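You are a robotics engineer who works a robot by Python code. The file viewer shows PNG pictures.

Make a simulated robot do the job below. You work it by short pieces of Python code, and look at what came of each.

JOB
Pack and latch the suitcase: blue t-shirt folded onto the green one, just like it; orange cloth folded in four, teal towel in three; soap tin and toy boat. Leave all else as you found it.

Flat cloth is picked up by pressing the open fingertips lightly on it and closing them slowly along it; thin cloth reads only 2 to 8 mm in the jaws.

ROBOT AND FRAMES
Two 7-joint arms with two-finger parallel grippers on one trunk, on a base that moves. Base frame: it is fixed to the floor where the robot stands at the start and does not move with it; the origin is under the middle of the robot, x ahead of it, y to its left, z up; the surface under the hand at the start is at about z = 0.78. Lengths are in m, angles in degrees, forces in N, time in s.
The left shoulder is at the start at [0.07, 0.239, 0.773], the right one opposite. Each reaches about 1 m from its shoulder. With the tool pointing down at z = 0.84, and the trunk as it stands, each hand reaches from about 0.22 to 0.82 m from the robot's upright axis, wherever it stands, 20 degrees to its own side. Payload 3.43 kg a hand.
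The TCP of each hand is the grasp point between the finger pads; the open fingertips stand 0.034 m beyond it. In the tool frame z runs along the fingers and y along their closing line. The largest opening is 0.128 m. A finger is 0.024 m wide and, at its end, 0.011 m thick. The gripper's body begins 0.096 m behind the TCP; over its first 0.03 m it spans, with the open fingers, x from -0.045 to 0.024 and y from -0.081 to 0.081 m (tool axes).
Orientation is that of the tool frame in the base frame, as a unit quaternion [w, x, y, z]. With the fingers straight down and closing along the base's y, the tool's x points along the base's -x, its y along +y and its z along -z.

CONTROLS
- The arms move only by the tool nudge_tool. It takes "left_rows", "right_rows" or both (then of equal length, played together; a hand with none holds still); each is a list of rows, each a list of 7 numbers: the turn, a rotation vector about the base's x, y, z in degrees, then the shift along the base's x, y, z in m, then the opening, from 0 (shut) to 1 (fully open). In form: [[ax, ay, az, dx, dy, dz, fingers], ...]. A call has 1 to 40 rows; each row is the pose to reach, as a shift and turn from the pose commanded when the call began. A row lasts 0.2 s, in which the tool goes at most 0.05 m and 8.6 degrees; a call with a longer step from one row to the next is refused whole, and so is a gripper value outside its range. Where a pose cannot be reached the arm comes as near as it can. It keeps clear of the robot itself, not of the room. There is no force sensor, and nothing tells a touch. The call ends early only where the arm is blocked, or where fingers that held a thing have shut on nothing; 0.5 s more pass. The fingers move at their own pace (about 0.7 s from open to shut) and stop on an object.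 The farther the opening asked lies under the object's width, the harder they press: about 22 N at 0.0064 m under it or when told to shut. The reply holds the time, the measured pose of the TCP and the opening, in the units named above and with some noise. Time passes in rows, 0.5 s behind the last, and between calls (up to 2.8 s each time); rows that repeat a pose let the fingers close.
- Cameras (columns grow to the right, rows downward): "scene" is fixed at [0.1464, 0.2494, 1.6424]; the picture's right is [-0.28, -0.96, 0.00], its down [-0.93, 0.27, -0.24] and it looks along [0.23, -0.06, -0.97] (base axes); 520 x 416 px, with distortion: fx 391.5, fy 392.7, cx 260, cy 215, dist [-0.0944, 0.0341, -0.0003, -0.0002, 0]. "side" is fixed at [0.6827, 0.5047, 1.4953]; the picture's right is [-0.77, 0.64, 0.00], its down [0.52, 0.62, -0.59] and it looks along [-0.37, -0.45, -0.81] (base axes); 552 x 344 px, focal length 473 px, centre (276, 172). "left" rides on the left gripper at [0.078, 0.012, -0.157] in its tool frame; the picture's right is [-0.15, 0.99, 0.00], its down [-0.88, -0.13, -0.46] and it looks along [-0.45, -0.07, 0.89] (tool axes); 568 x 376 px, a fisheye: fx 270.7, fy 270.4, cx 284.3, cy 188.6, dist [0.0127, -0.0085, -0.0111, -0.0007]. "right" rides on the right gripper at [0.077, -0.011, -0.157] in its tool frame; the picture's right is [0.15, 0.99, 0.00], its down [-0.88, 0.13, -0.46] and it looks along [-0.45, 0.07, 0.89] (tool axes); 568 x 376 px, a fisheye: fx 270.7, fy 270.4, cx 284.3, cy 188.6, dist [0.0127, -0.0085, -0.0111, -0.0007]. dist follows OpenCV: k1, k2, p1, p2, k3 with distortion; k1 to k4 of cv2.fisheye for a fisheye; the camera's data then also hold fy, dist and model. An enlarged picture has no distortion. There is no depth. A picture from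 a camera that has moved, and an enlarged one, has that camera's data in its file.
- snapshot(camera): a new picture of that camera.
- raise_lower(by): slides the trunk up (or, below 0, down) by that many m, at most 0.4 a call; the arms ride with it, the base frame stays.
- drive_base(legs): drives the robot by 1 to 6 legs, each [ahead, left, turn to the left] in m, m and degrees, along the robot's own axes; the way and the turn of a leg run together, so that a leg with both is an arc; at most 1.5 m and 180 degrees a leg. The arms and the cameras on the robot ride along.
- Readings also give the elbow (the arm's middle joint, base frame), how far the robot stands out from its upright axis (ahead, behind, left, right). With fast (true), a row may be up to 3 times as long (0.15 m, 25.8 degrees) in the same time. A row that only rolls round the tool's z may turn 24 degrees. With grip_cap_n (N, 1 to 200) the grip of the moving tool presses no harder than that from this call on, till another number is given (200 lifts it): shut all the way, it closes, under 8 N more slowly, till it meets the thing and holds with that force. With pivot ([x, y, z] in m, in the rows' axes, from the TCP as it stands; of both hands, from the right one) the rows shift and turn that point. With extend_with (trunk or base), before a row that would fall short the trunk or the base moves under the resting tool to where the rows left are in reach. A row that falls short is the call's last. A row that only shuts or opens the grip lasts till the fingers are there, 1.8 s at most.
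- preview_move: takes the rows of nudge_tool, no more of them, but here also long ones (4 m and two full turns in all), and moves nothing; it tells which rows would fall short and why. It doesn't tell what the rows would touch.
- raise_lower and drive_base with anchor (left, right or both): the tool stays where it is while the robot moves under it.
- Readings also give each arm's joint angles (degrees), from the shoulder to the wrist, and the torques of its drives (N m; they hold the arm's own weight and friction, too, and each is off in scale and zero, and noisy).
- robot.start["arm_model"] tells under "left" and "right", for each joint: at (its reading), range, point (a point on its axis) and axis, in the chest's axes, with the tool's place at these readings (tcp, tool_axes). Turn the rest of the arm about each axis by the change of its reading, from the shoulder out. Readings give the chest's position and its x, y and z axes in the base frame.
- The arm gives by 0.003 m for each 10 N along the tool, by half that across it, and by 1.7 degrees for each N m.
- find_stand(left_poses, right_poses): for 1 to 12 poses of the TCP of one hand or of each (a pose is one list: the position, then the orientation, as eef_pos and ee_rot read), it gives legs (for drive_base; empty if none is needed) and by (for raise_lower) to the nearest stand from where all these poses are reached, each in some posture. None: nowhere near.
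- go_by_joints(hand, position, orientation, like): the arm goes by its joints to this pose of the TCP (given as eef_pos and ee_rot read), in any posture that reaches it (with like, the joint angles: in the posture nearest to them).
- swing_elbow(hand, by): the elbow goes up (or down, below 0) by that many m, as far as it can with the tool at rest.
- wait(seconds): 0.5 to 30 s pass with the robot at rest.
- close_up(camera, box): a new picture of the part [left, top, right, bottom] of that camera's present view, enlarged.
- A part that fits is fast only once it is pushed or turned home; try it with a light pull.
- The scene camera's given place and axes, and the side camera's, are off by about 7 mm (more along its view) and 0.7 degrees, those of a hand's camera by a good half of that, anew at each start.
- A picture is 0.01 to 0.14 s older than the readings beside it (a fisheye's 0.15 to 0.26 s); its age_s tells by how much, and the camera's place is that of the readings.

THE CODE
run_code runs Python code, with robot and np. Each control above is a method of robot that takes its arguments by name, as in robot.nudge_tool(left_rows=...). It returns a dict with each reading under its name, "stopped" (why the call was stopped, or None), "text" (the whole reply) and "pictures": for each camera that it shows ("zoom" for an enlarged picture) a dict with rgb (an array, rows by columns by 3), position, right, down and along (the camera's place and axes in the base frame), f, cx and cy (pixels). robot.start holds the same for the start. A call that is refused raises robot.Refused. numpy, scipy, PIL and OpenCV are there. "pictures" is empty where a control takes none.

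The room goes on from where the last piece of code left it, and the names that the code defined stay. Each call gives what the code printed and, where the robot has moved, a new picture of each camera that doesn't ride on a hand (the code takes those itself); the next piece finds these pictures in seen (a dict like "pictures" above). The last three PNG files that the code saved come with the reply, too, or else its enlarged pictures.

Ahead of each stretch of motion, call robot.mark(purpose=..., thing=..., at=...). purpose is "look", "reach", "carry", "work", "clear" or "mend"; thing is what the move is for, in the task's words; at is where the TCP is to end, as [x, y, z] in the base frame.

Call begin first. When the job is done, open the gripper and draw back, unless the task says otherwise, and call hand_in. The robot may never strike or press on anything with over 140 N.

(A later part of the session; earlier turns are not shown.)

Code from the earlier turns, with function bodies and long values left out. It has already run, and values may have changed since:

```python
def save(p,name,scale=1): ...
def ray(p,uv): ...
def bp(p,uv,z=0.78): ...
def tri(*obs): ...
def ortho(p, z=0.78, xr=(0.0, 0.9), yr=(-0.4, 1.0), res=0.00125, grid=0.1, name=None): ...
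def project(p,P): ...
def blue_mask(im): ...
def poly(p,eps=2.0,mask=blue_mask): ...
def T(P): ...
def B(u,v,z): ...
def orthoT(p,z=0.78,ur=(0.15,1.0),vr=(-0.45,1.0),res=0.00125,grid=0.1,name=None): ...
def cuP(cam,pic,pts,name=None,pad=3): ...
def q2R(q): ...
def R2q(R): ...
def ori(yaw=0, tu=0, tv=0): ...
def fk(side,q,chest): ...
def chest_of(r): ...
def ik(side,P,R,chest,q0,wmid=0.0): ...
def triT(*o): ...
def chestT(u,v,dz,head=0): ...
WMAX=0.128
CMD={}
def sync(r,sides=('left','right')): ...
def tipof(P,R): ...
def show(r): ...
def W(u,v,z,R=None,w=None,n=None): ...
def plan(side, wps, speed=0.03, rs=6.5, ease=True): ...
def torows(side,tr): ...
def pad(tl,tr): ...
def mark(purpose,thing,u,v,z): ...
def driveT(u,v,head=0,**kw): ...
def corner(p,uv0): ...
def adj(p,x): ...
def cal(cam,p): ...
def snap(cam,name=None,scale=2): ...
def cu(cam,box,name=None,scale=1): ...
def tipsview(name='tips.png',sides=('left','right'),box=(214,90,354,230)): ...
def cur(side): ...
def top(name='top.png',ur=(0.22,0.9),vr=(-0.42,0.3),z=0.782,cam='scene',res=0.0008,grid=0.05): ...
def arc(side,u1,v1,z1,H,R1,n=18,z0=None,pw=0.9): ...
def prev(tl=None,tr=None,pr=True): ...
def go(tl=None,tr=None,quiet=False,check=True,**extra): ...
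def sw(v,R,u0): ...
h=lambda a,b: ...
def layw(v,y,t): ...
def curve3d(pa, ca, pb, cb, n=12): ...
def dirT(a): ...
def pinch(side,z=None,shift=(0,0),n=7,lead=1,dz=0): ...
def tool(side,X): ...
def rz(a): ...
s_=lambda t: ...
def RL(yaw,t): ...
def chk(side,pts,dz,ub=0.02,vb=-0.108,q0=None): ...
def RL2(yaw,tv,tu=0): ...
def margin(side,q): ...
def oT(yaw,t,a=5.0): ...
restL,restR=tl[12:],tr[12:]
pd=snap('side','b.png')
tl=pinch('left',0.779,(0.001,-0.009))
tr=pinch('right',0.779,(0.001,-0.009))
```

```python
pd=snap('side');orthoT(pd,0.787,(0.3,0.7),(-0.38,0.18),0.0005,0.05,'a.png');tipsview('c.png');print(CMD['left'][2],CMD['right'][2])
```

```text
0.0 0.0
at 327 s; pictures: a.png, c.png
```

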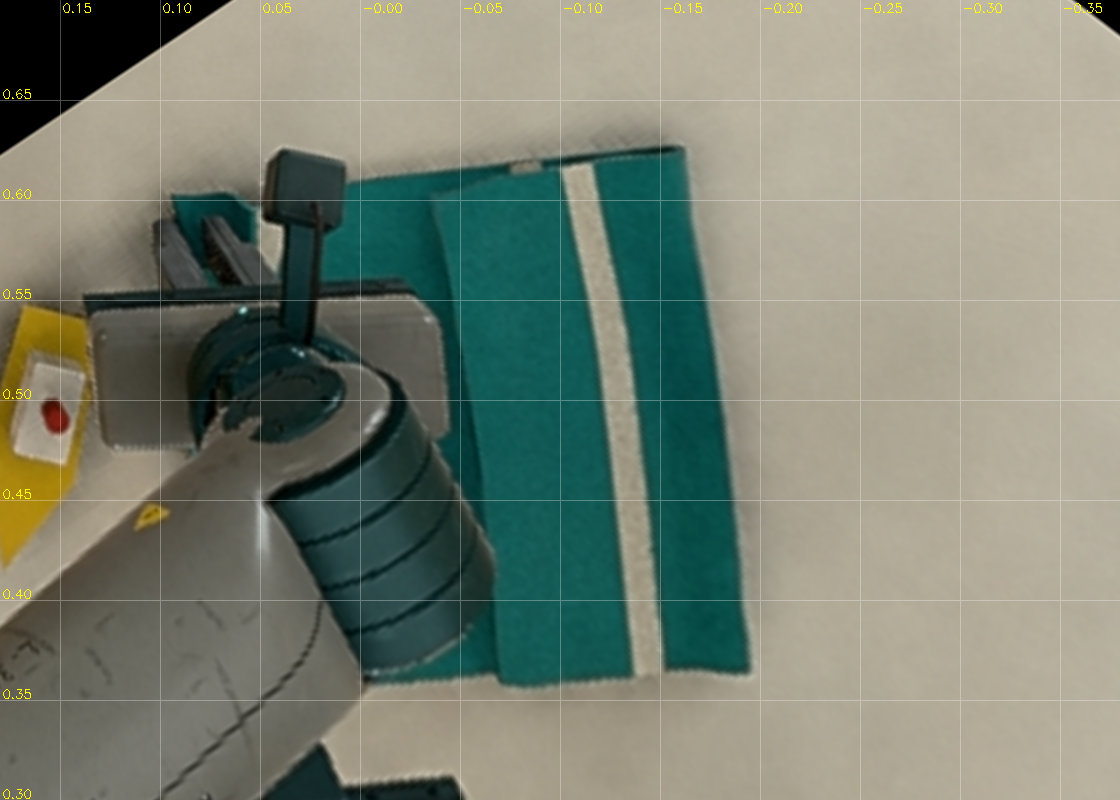

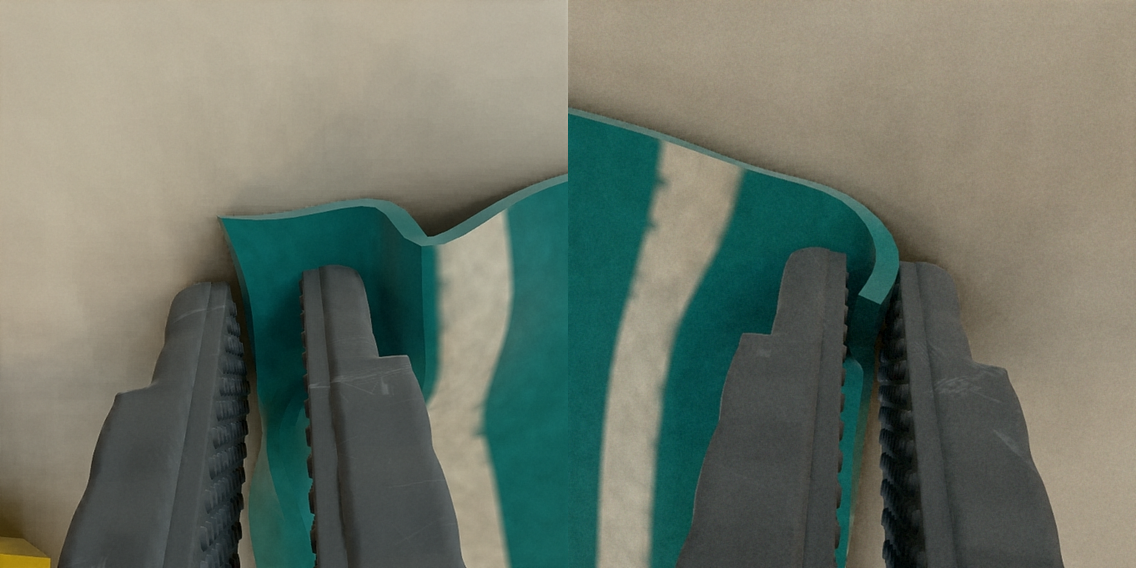

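```python
mark('mend','teal towel',0.579,0.09,0.78)
CMD['left']=(CMD['left'][0],CMD['left'][1],0.0126/WMAX)
tl=plan('left',[W(0.580,0.085,0.795,w=0.014,n=2),W(0.579,0.090,0.80,oT(-180,-4),w=0.038,n=3)])
tr=plan('right',[W(0.375,0.060,0.782,w=0.0,n=2),W(0.375,0.060,0.783,w=0.0,n=3)])
r=go(tl,tr)
pp=tipsview('c.png')
```

```text
left tip [0.579  0.0901 0.7993] err mm [-0.1  0.2 -0.7] deg 0.2 w 0.0384 q [102.3, 38.7, -118.5, 105.2, 95.7, -63.8, -112.2] tq [23.95, -3.21, 9.78, -1.43, 0.25, 0.1, 0.07]
right tip [0.3745 0.0598 0.7846] err mm [-0.5  0.   1.6] deg 0.4 w 0.0048 q [93.5, -13.9, -105.9, 100.5, 91.3, -79.3, 103.5] tq [19.55, 0.67, 6.74, -0.2, -0.41, 0.35, -0.25]
base [-0.0148 -0.1121] 0.2 chest z 1.137 t 328.2
at 328 s; pictures: scene, side, c.png
```

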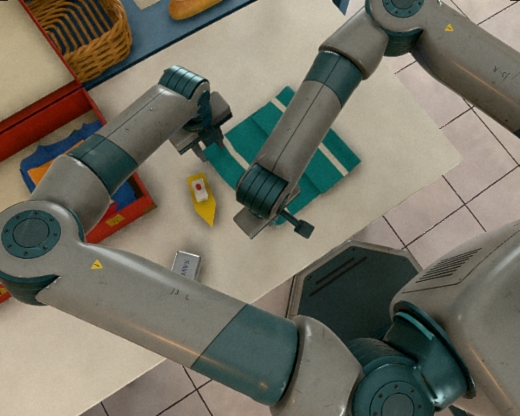

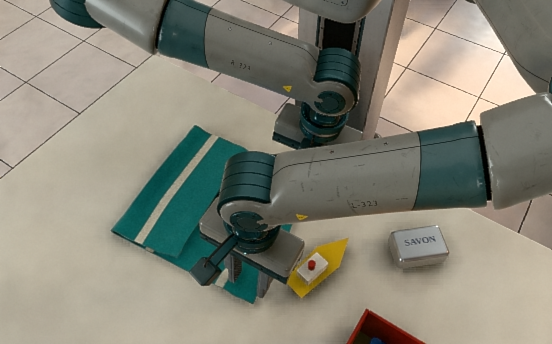

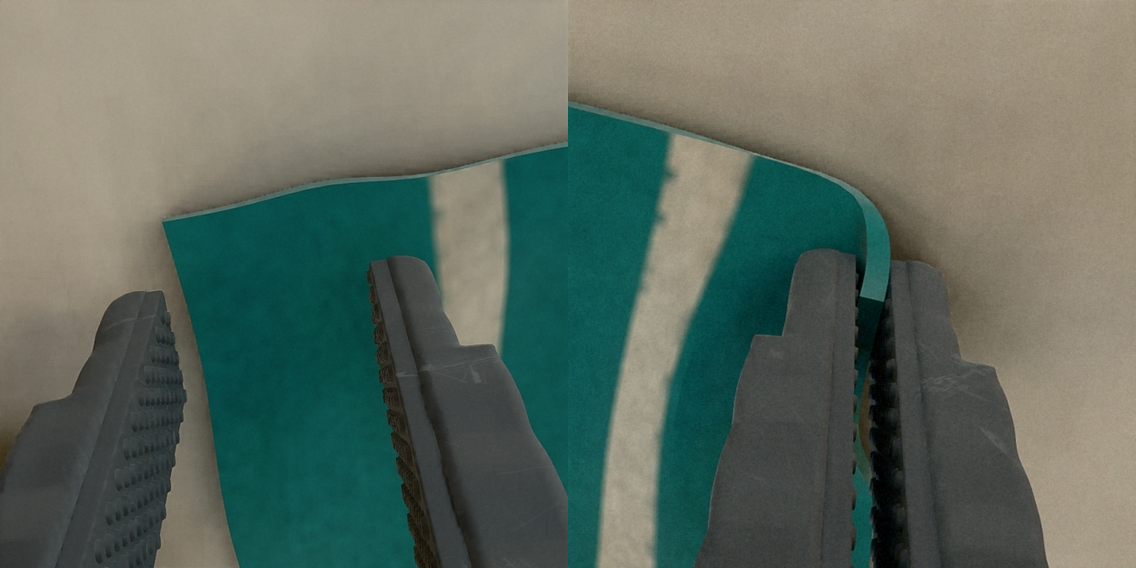

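```python
r=go(plan('left',[W(0.578,0.093,0.7785,oT(-180,-3.5),n=3)]),None)
r=go(pinch('left',0.7785,(0.001,-0.006),n=8),None)
pd=snap('side');orthoT(pd,0.787,(0.3,0.7),(-0.38,0.18),0.0005,0.05,'a.png');pp=tipsview('c.png')
```

```text
left tip [0.5784 0.0924 0.7813] err mm [ 0.2 -0.4  2.8] deg 0.5 w 0.0384 q [100.5, 38.6, -118.9, 104.9, 93.5, -62.7, -111.6] tq [20.13, -1.96, 7.55, -0.38, 0.03, 0.06, 0.14]
right tip [0.3743 0.0596 0.7846] err mm [-0.8 -0.2  1.6] deg 0.3 w 0.0045 q [93.5, -13.9, -105.9, 100.6, 91.2, -79.3, 103.5] tq [18.87, 0.15, 6.59, -0.75, -0.14, 0.41, -0.22]
base [-0.0148 -0.1121] 0.2 chest z 1.1373 t 329.2
left tip [0.5794 0.0865 0.782 ] err mm [ 0.3 -0.6  3.5] deg 0.3 w 0.006 q [100.4, 37.7, -118.6, 104.5, 93.7, -63.3, -111.1] tq [19.4, -2.18, 6.22, -0.8, 0.06, -0.1, 0.1]
right tip [0.3744 0.0597 0.7845] err mm [-0.7 -0.1  1.5] deg 0.3 w 0.0048 q [93.5, -13.9, -105.9, 100.5, 91.3, -79.3, 103.5] tq [19.16, 0.38, 6.82, -0.57, -0.16, 0.32, -0.22]
base [-0.0148 -0.1121] 0.2 chest z 1.1371 t 336.9
at 337 s; pictures: scene, side, a.png, c.png
```

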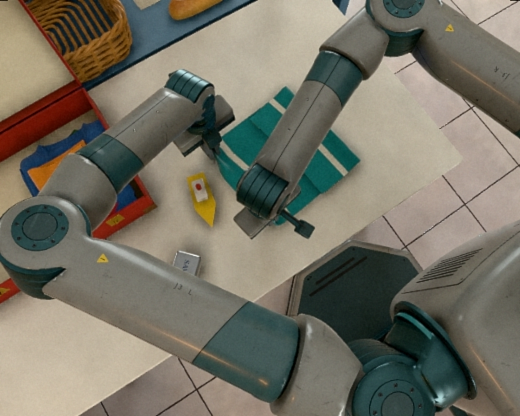

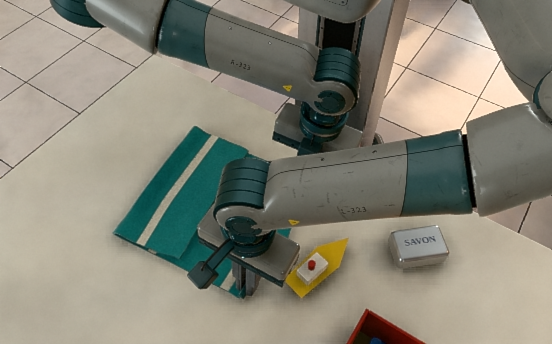

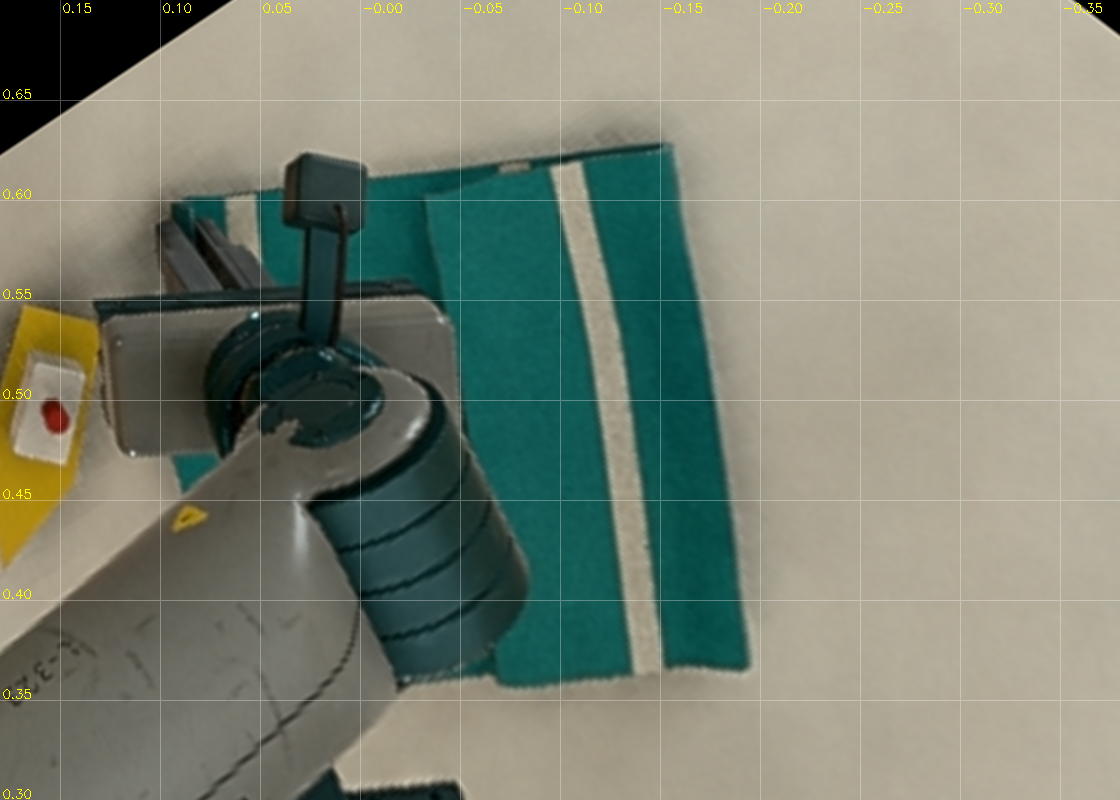

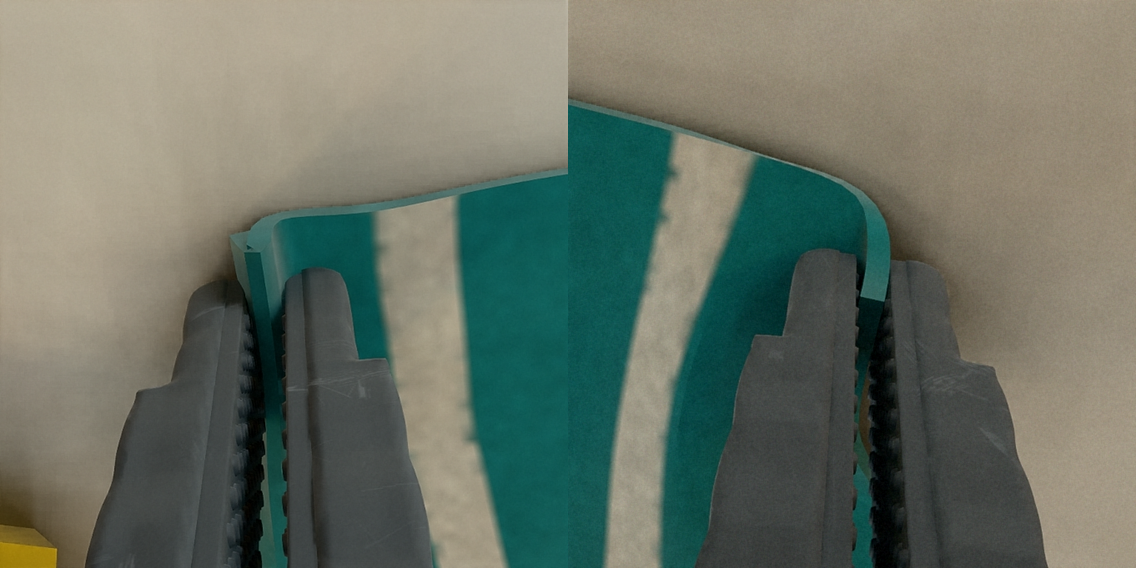

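```python
mark('work','teal towel',0.598,-0.124,0.80)
tl=arc('left',0.599,-0.124,0.803,0.08,oT(-180,32,a=7),n=15,z0=0.783)
tr=arc('right',0.390,-0.162,0.803,0.08,oT(0,32,a=8),n=15,z0=0.785)
r=go(tl,tr)
pd=snap('side','b.png');orthoT(pd,0.793,(0.3,0.7),(-0.38,0.18),0.0005,0.05,'a.png');pp=tipsview('c.png',box=(134,20,434,260))
```

```text
left tip [ 0.5989 -0.1244  0.8017] err mm [-0.2 -0.4 -1.3] deg 0.4 w 0.0045 q [97.8, -12.5, -123.8, 63.7, 106.4, -93.5, -103.8] tq [27.31, 1.18, 7.05, -3.7, -0.21, -0.46, 0.13]
right tip [ 0.3901 -0.1621  0.8019] err mm [ 0.1 -0.1 -1. ] deg 0.2 w 0.003 q [80.7, 45.5, -99.1, 134.2, 79.2, -51.9, 80.4] tq [19.47, 1.01, 8.12, 3.07, 0.32, 0.61, -0.16]
base [-0.0148 -0.1121] 0.2 chest z 1.1375 t 341.4
at 341 s; pictures: scene, side, b.png, a.png, c.png
```

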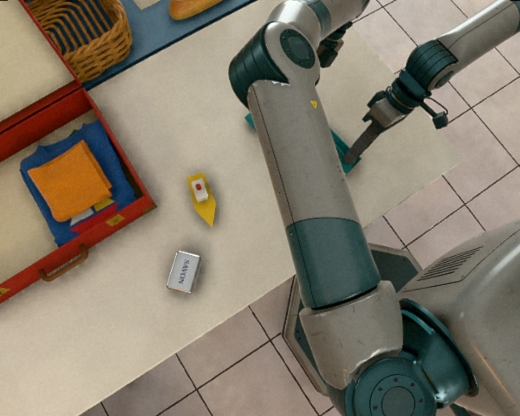

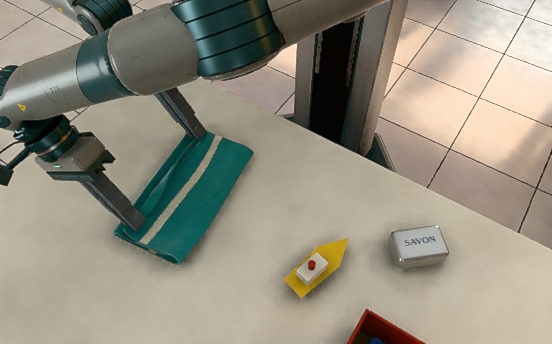

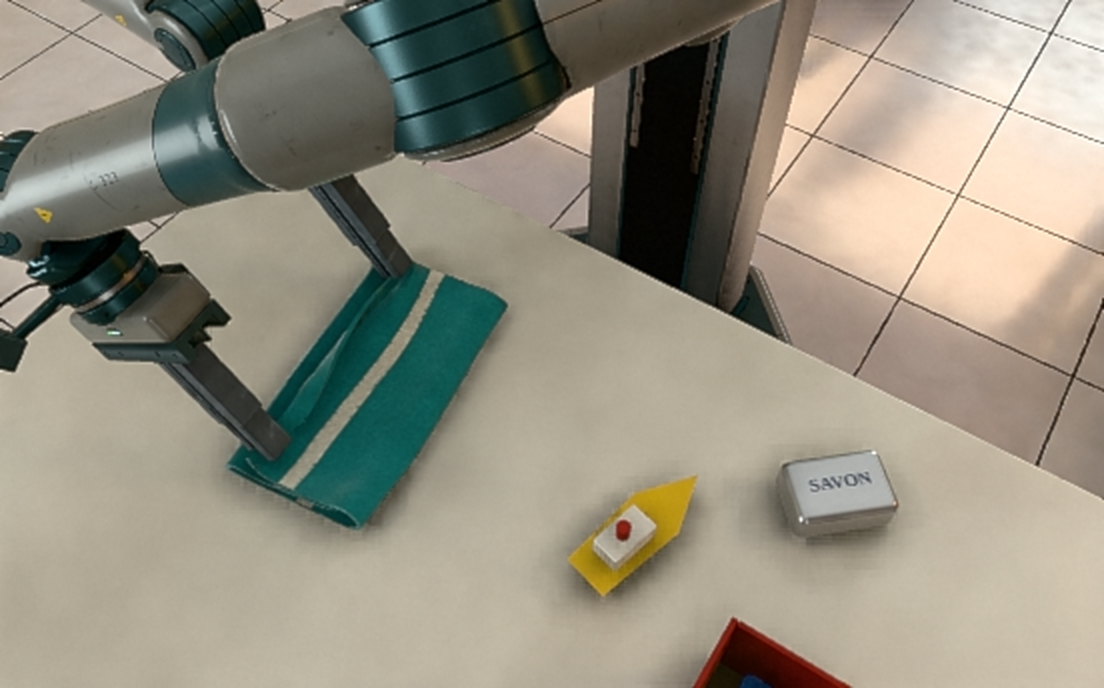

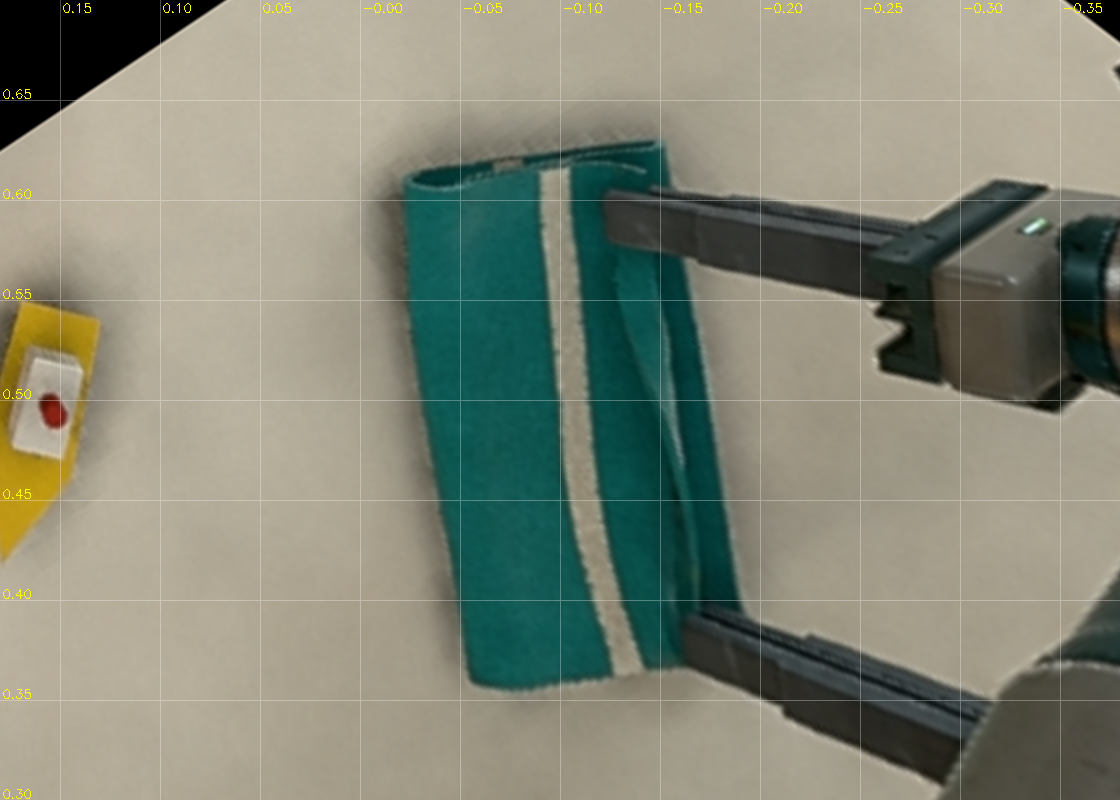

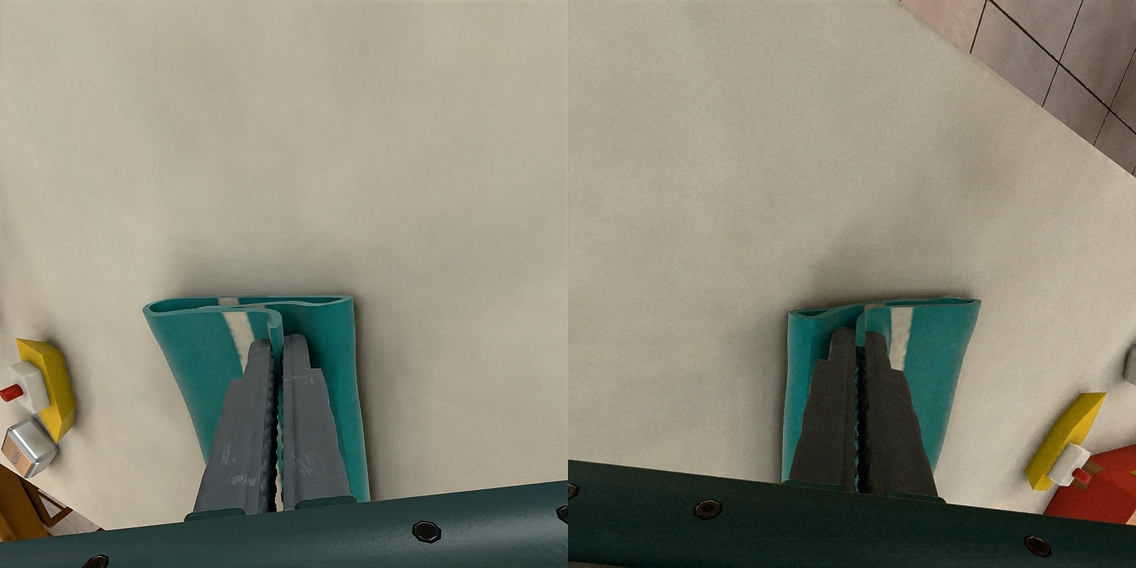

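```python
mark('clear','teal towel',0.60,-0.19,0.86)
tl=plan('left',[W(0.601,-0.116,0.798,n=2),W(0.601,-0.116,0.802,w=0.02,n=3),W(0.604,-0.143,0.812,oT(-180,28,a=7),w=0.028,n=3),W(0.60,-0.16,0.87,oT(-180,12,a=7),w=0.036,n=4)])
tr=plan('right',[W(0.391,-0.159,0.798,n=2),W(0.391,-0.159,0.802,w=0.02,n=3),W(0.394,-0.184,0.812,w=0.028,n=3),W(0.385,-0.20,0.87,oT(0,14,a=8),w=0.036,n=4)])
r=go(tl,tr)
pd=snap('side','b.png');orthoT(pd,0.793,(0.3,0.7),(-0.38,0.18),0.0005,0.05,'a.png');pp=tipsview('c.png',box=(134,20,434,260))
```

```text
left tip [ 0.6    -0.1603  0.869 ] err mm [-0.  -0.3 -1. ] deg 0.1 w 0.0366 q [104.4, -1.7, -112.9, 76.6, 107.8, -83.3, -100.4] tq [27.24, 0.89, 8.51, -3.63, 0.05, -0.22, 0.12]
right tip [ 0.3852 -0.2001  0.8687] err mm [ 0.3 -0.3 -1.3] deg 0.4 w 0.0363 q [95.8, 39.5, -97.9, 138.1, 89.6, -69.8, 90.7] tq [20.05, -1.36, 7.65, -0.23, 0.04, 0.31, -0.14]
base [-0.0148 -0.1121] 0.2 chest z 1.1374 t 345.1
at 345 s; pictures: scene, side, b.png, a.png, c.png
```

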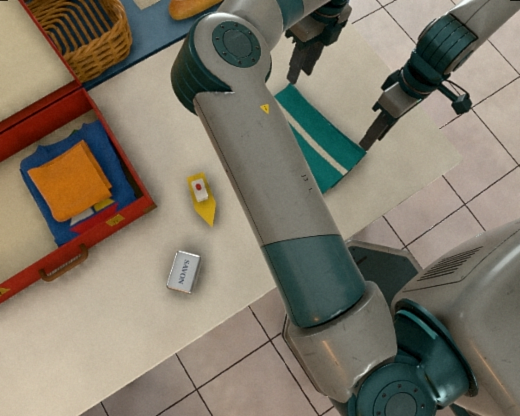

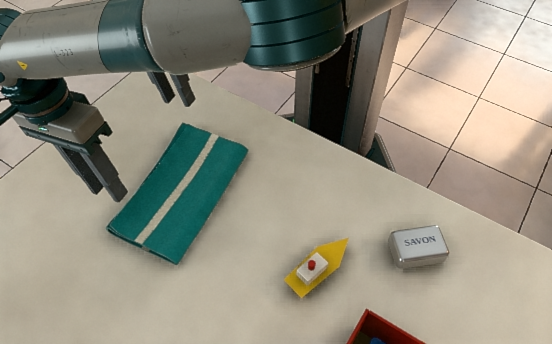

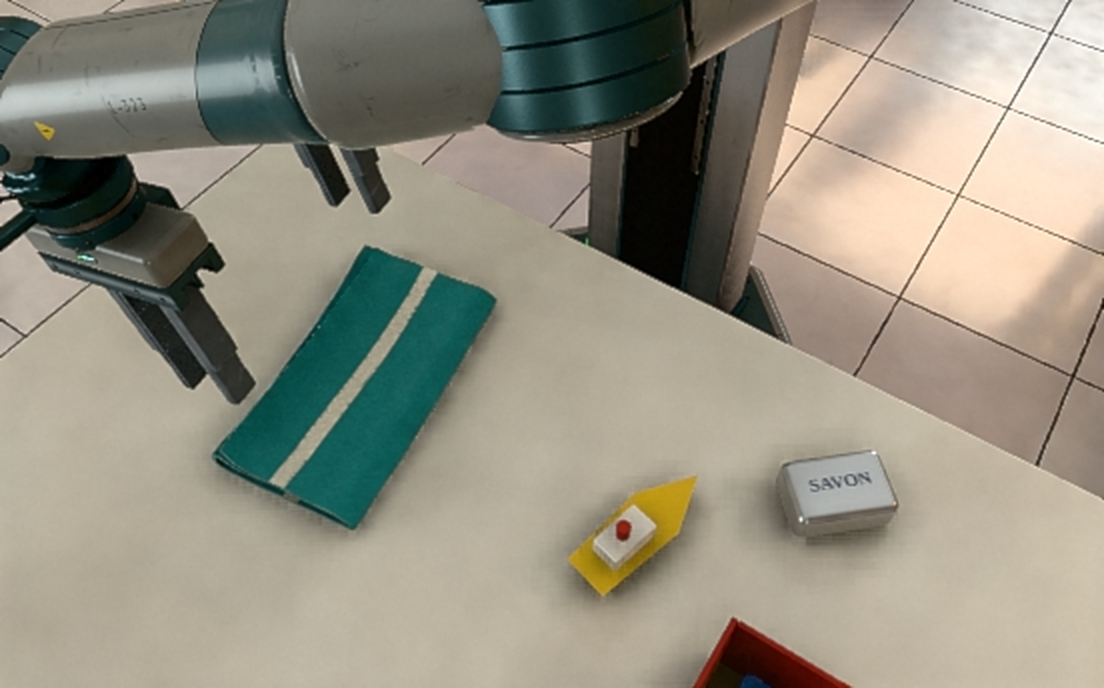

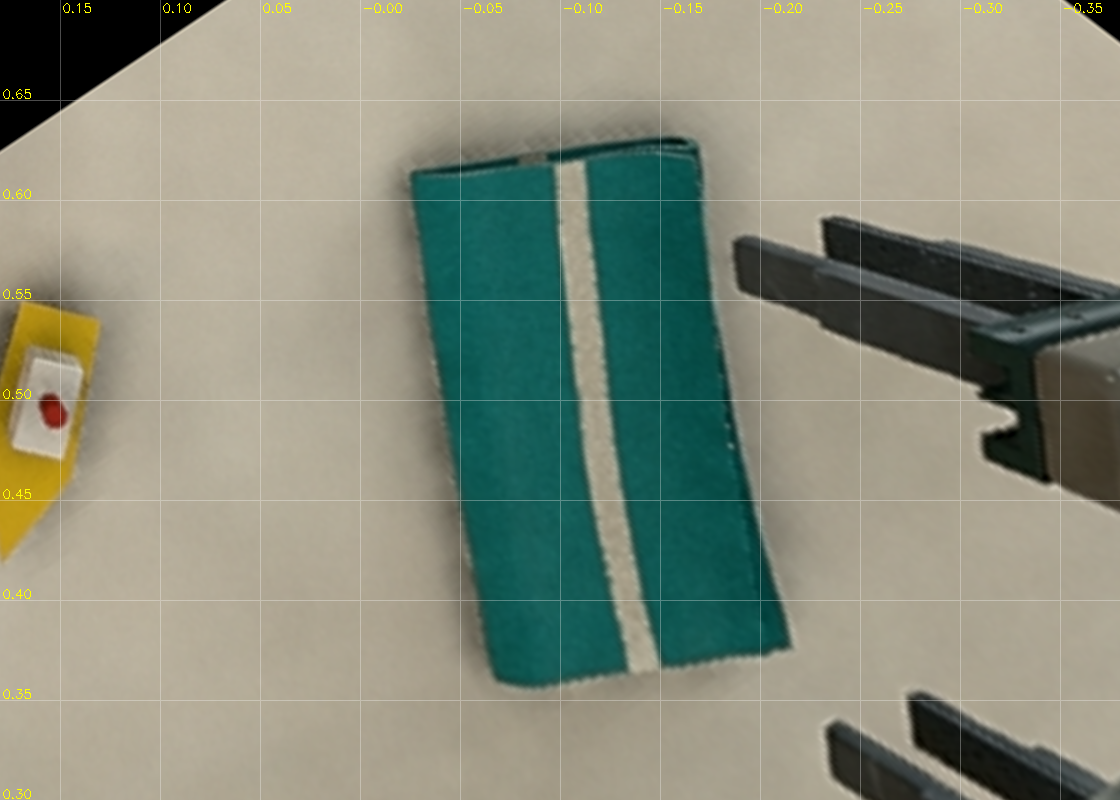

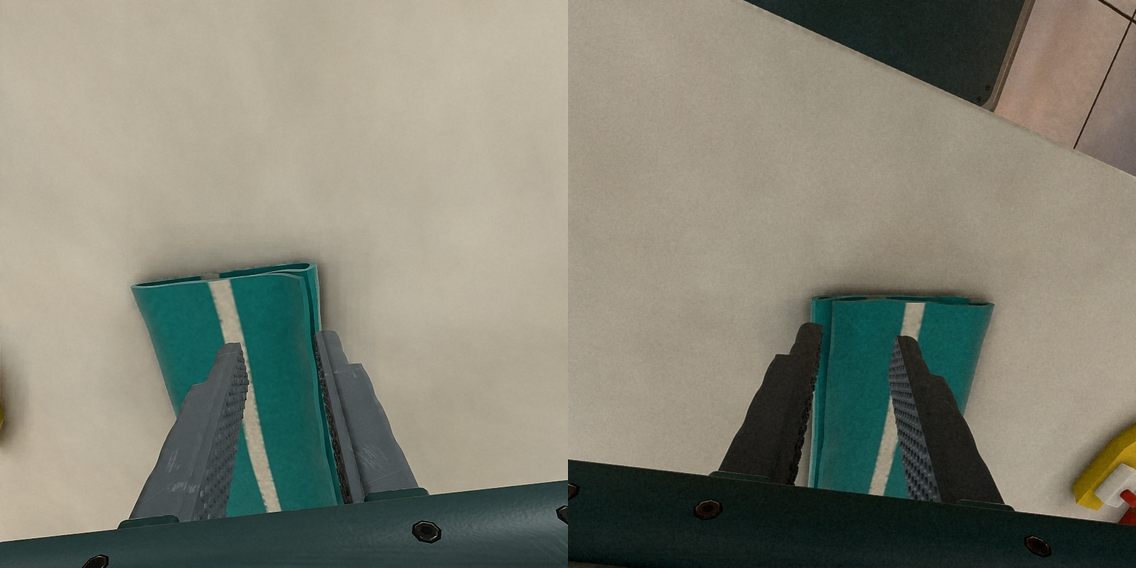

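```python
def oE(yaw,tv,a=9.5): return rz(a)*ori(yaw,0,tv)
for ub,vb in ((0.04,0.45),(0.04,0.5)):
    chk('left',[(0.79,0.595,0.80,oE(-90,0,0)),(0.79,0.595,0.95,oE(-90,-5,0))],0.365,ub,vb);chk('right',[(0.59,0.595,0.80,oE(90,-9,0)),(0.59,0.595,0.95,oE(90,-9,0))],0.365,ub,vb)
mark('reach','teal towel',0.604,-0.100,0.785)
tl=plan('left',[W(0.606,-0.105,0.85,oE(-100,8),w=0.044,n=7),W(0.604,-0.100,0.808,oE(-90,8),n=3)])
tr=plan('right',[W(0.377,-0.142,0.85,oE(80,-8),w=0.044,n=7),W(0.379,-0.137,0.808,oE(90,-8),n=3)])
def steps(side,t):
    P,R,_=CMD[side];m=0
    for p,r_,f in t: m=max(m,np.degrees((r_*R.inv()).magnitude()));R=r_
    return m
print(steps('left',tl),steps('right',tr))
tl=plan('left',[W(0.606,-0.105,0.85,oE(-105,8),w=0.044,n=10),W(0.604,-0.100,0.808,oE(-90,8),n=3)])
tr=plan('right',[W(0.377,-0.142,0.85,oE(75,-8),w=0.044,n=10),W(0.379,-0.137,0.808,oE(90,-8),n=3)])
print(steps('left',tl),steps('right',tr))
r=go(tl,tr)
pd=snap('side','b.png');pp=tipsview('c.png',box=(184,60,384,240))
```

```text
left (0.79, 0.595, 0.8) [  90.3   18.5 -103.6   61.6   97.   -78.3  -47.7] 0.0
left (0.79, 0.595, 0.95) [101.1  21.7 -98.6  68.7  97.8 -86.2 -43.6] 0.0
right (0.59, 0.595, 0.8) [  91.1   -3.3 -102.8   90.2   82.1  -77.9    5.2] 0.0
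right (0.59, 0.595, 0.95) [104.8  -2.4 -95.9  90.   96.  -84.    1.7] 0.0
left (0.79, 0.595, 0.8) [  89.9   13.2 -103.3   58.5   97.2  -78.7  -45.4] 0.0
left (0.79, 0.595, 0.95) [100.9  16.3 -98.2  66.   98.  -86.3 -41. ] 0.0
right (0.59, 0.595, 0.8) [  92.2    3.2 -104.    97.4   81.4  -76.8    6. ] 0.0
right (0.59, 0.595, 0.95) [105.7   4.2 -96.9  97.1  96.  -82.9   2.1] 0.0
11.81984012863265 11.961711322851006
7.783808521136274 7.8846110517893315
left tip [ 0.6043 -0.1001  0.8068] err mm [ 0.4 -0.1 -1.2] deg 0.2 w 0.0426 q [103.7, 9.1, -122.8, 81.7, 118.2, -65.3, -20.5] tq [27.61, -0.43, 8.61, -2.79, 0.24, 0.05, 0.15]
right tip [ 0.3787 -0.1366  0.807 ] err mm [-0.1  0.3 -1. ] deg 0.5 w 0.0423 q [96.8, 15.3, -108.9, 136.1, 74.5, -76.3, 23.7] tq [22.04, 0.42, 7.44, 0.82, -0.01, -0.05, -0.18]
base [-0.0148 -0.1121] 0.2 chest z 1.1369 t 349.0
at 349 s; pictures: scene, side, b.png, c.png
```

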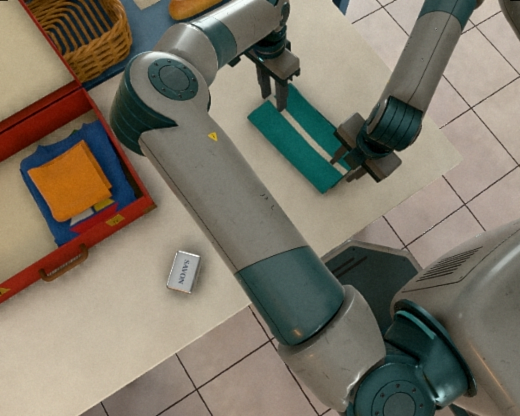

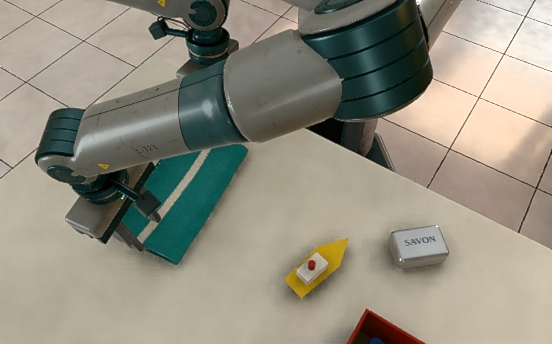

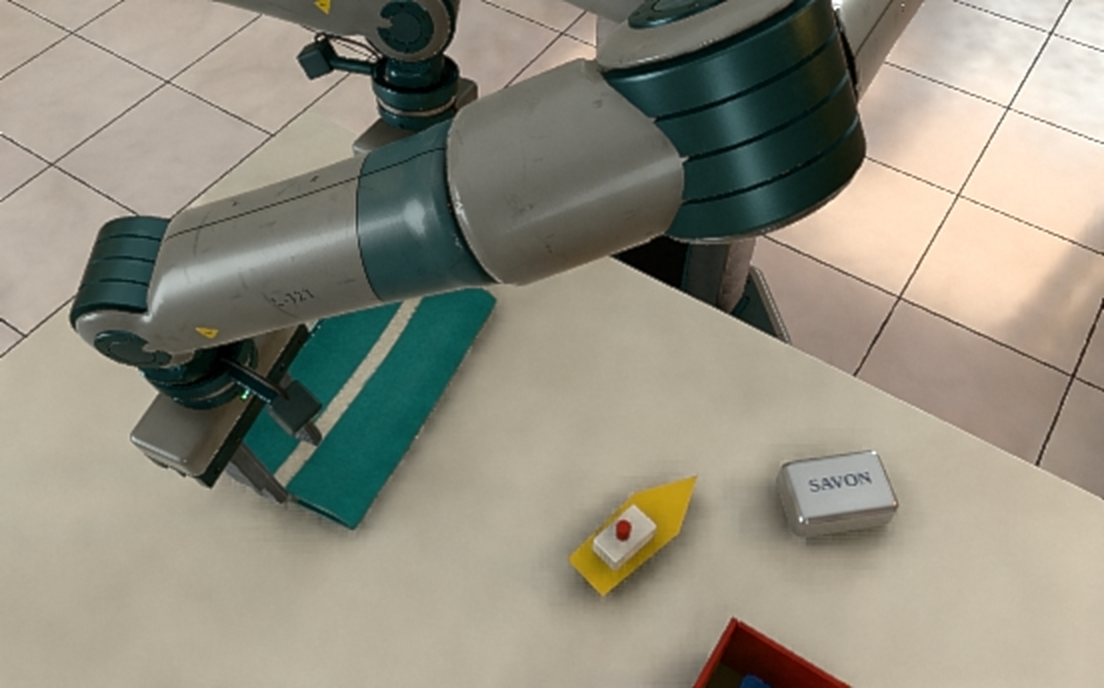

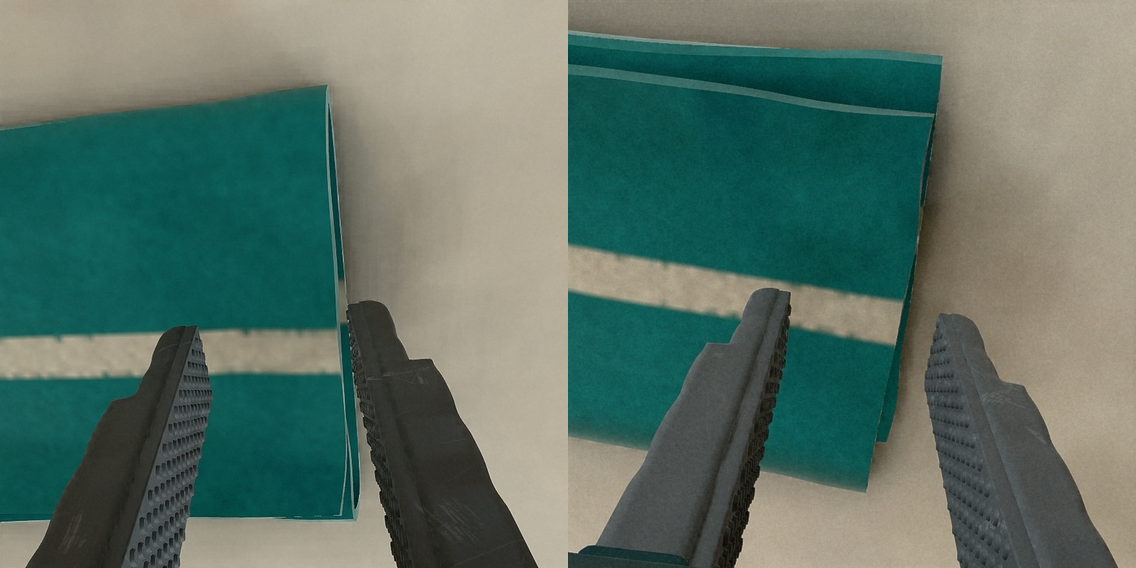

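```python
for px,z in (((346,290),0.783),((352,380),0.783),((328,87),0.79),((357,518),0.787)): print('L',T(bp(pp[0],px,z)))
for px,z in (((912-568,290),0.787),((898-568,380),0.787),((941-568,57),0.787),((866-568,491),0.79)): print('R',T(bp(pp[1],px,z)))
```

```text
L [ 0.6211 -0.0864  0.783 ]
L [ 0.6252 -0.118   0.783 ]
L [ 0.613  -0.0277  0.79  ]
L [ 0.6309 -0.1728  0.787 ]
R [ 0.3678 -0.1518  0.787 ]
R [ 0.3616 -0.1207  0.787 ]
R [ 0.3826 -0.2159  0.787 ]
R [ 0.358  -0.0761  0.79  ]
at 349 s; pictures: none, as the robot has not moved
```

```python
tl=plan('left',[W(0.606,-0.100,0.780,w=0.044,n=3)]);tr=plan('right',[W(0.382,-0.137,0.780,w=0.044,n=3)])
r=go(tl,tr)
pp=tipsview('a.png',box=(184,60,384,240))
tl=pinch('left',0.780,(-0.010,-0.0017),n=9);tr=pinch('right',0.780,(0.010,0.0017),n=9)
try: r=go(tl,tr)
except RuntimeError as e: print(e)
pd=snap('side','b.png');pp=tipsview('c.png',box=(184,60,384,240))
```

```text
left tip [ 0.6055 -0.1005  0.7841] err mm [-0.3 -0.3  4. ] deg 0.5 w 0.0429 q [101.7, 8.2, -124.2, 80.0, 118.1, -63.7, -21.6] tq [21.52, -1.4, 5.62, -2.08, -0.04, 0.32, 0.07]
right tip [ 0.3804 -0.1367  0.7839] err mm [-1.7  0.3  3.9] deg 0.3 w 0.0447 q [94.3, 14.8, -111.1, 135.0, 70.5, -76.4, 24.0] tq [18.41, -0.23, 4.2, -0.25, -0.03, 0.07, -0.18]
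base [-0.0148 -0.1121] 0.2 chest z 1.1372 t 350.2
left tip [ 0.5944 -0.1038  0.7862] err mm [-1.3 -1.9  6.1] deg 0.6 w 0.0093 q [102.1, 8.4, -123.9, 82.0, 117.8, -63.5, -20.0] tq [20.46, 1.12, 2.87, -3.66, -1.33, 0.24, 0.04]
right tip [ 0.392  -0.1347  0.7852] err mm [-0.1  0.5  5.2] deg 0.3 w 0.0162 q [94.6, 15.4, -110.9, 133.2, 71.4, -75.6, 21.6] tq [16.66, -0.04, 3.31, 1.02, 0.79, -0.02, -0.2]
base [-0.0148 -0.1121] 0.2 chest z 1.1368 t 353.1
at 353 s; pictures: scene, side, a.png, b.png, c.png
```

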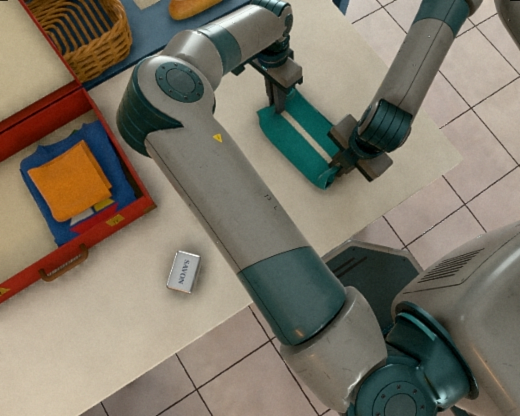

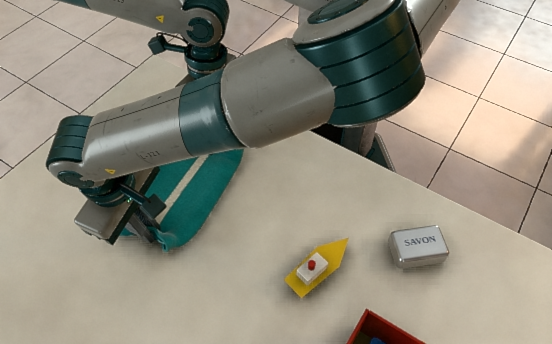

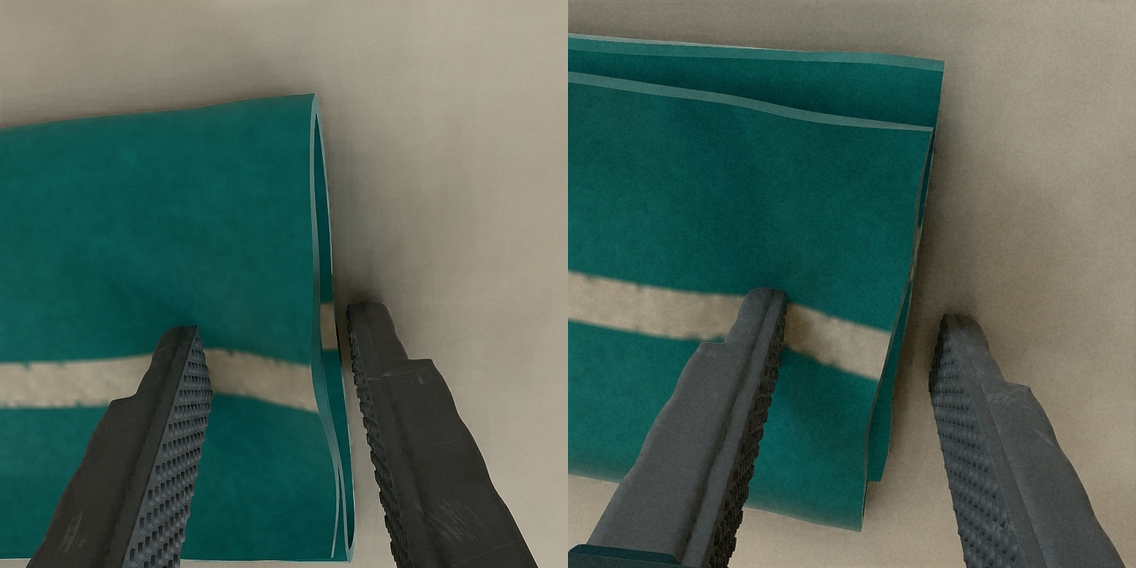

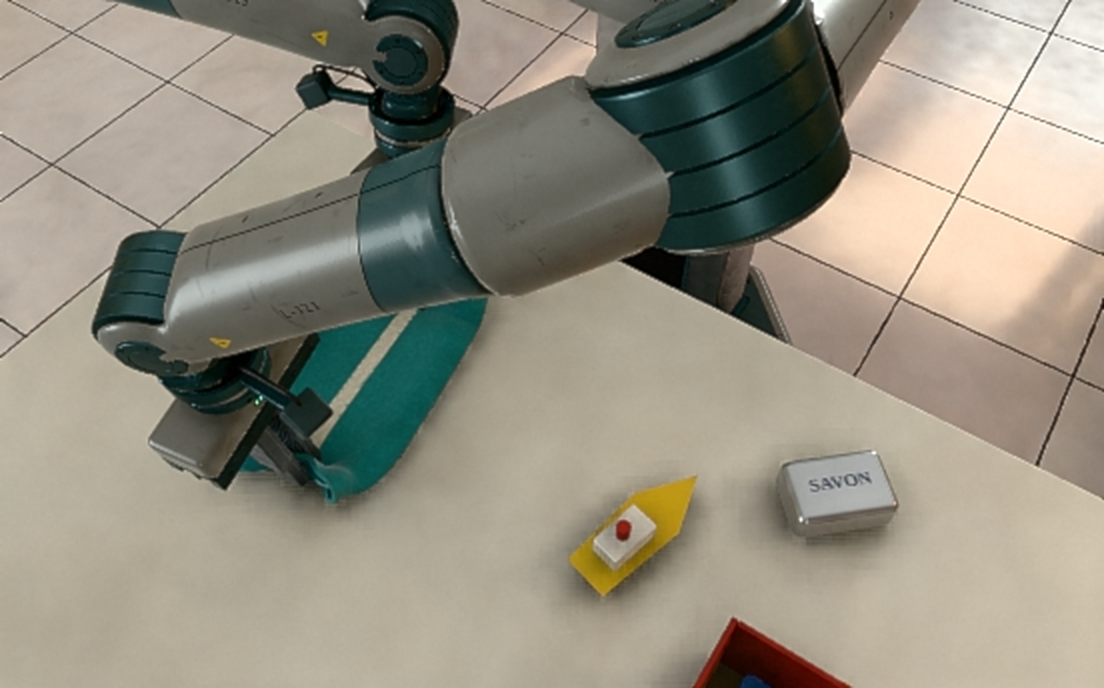

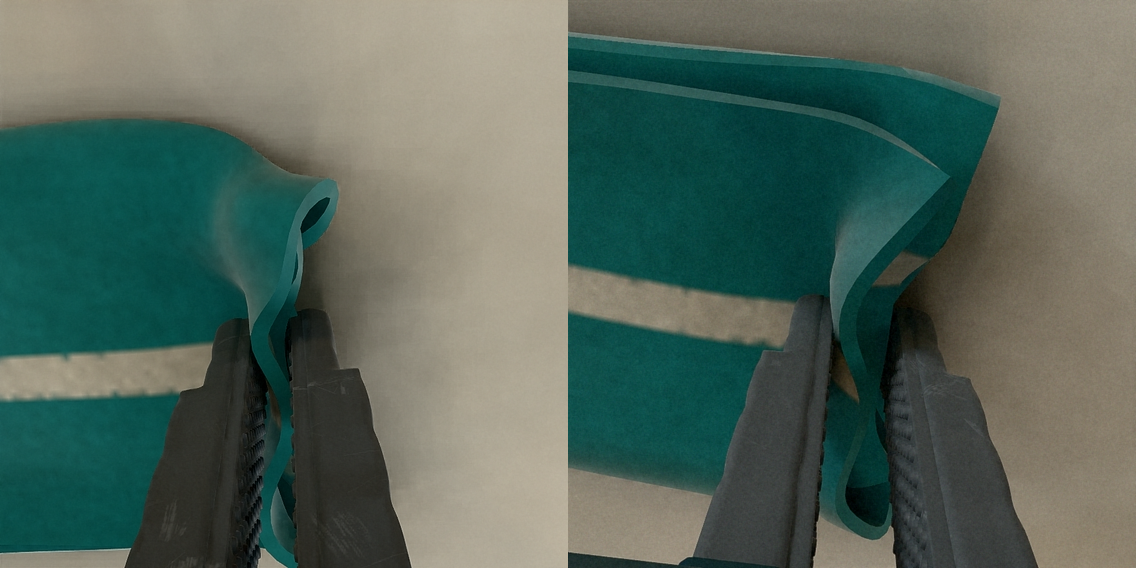

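```python
mark('carry','teal towel',0.79,0.595,0.80)
tl=plan('left',[W(0.596,-0.102,0.835,n=4)]);tr=plan('right',[W(0.392,-0.135,0.835,n=4)])
r=go(tl,tr)
pd=snap('side','b.png');pp=tipsview('c.png',box=(134,20,434,260))
```

```text
left tip [ 0.5941 -0.1023  0.8339] err mm [-1.5 -0.3 -1.2] deg 0.7 w 0.0078 q [106.3, 9.5, -121.9, 83.9, 119.8, -66.8, -19.5] tq [28.44, 0.87, 8.68, -5.27, -0.48, 0.17, 0.05]
right tip [ 0.3932 -0.1346  0.8338] err mm [ 1.2  0.4 -1.2] deg 0.3 w 0.0159 q [99.6, 16.2, -106.3, 134.5, 79.2, -76.7, 20.3] tq [21.06, -1.08, 7.76, 1.86, 0.89, 0.16, -0.18]
base [-0.0148 -0.1121] 0.2 chest z 1.1369 t 354.5
at 355 s; pictures: scene, side, b.png, c.png
```

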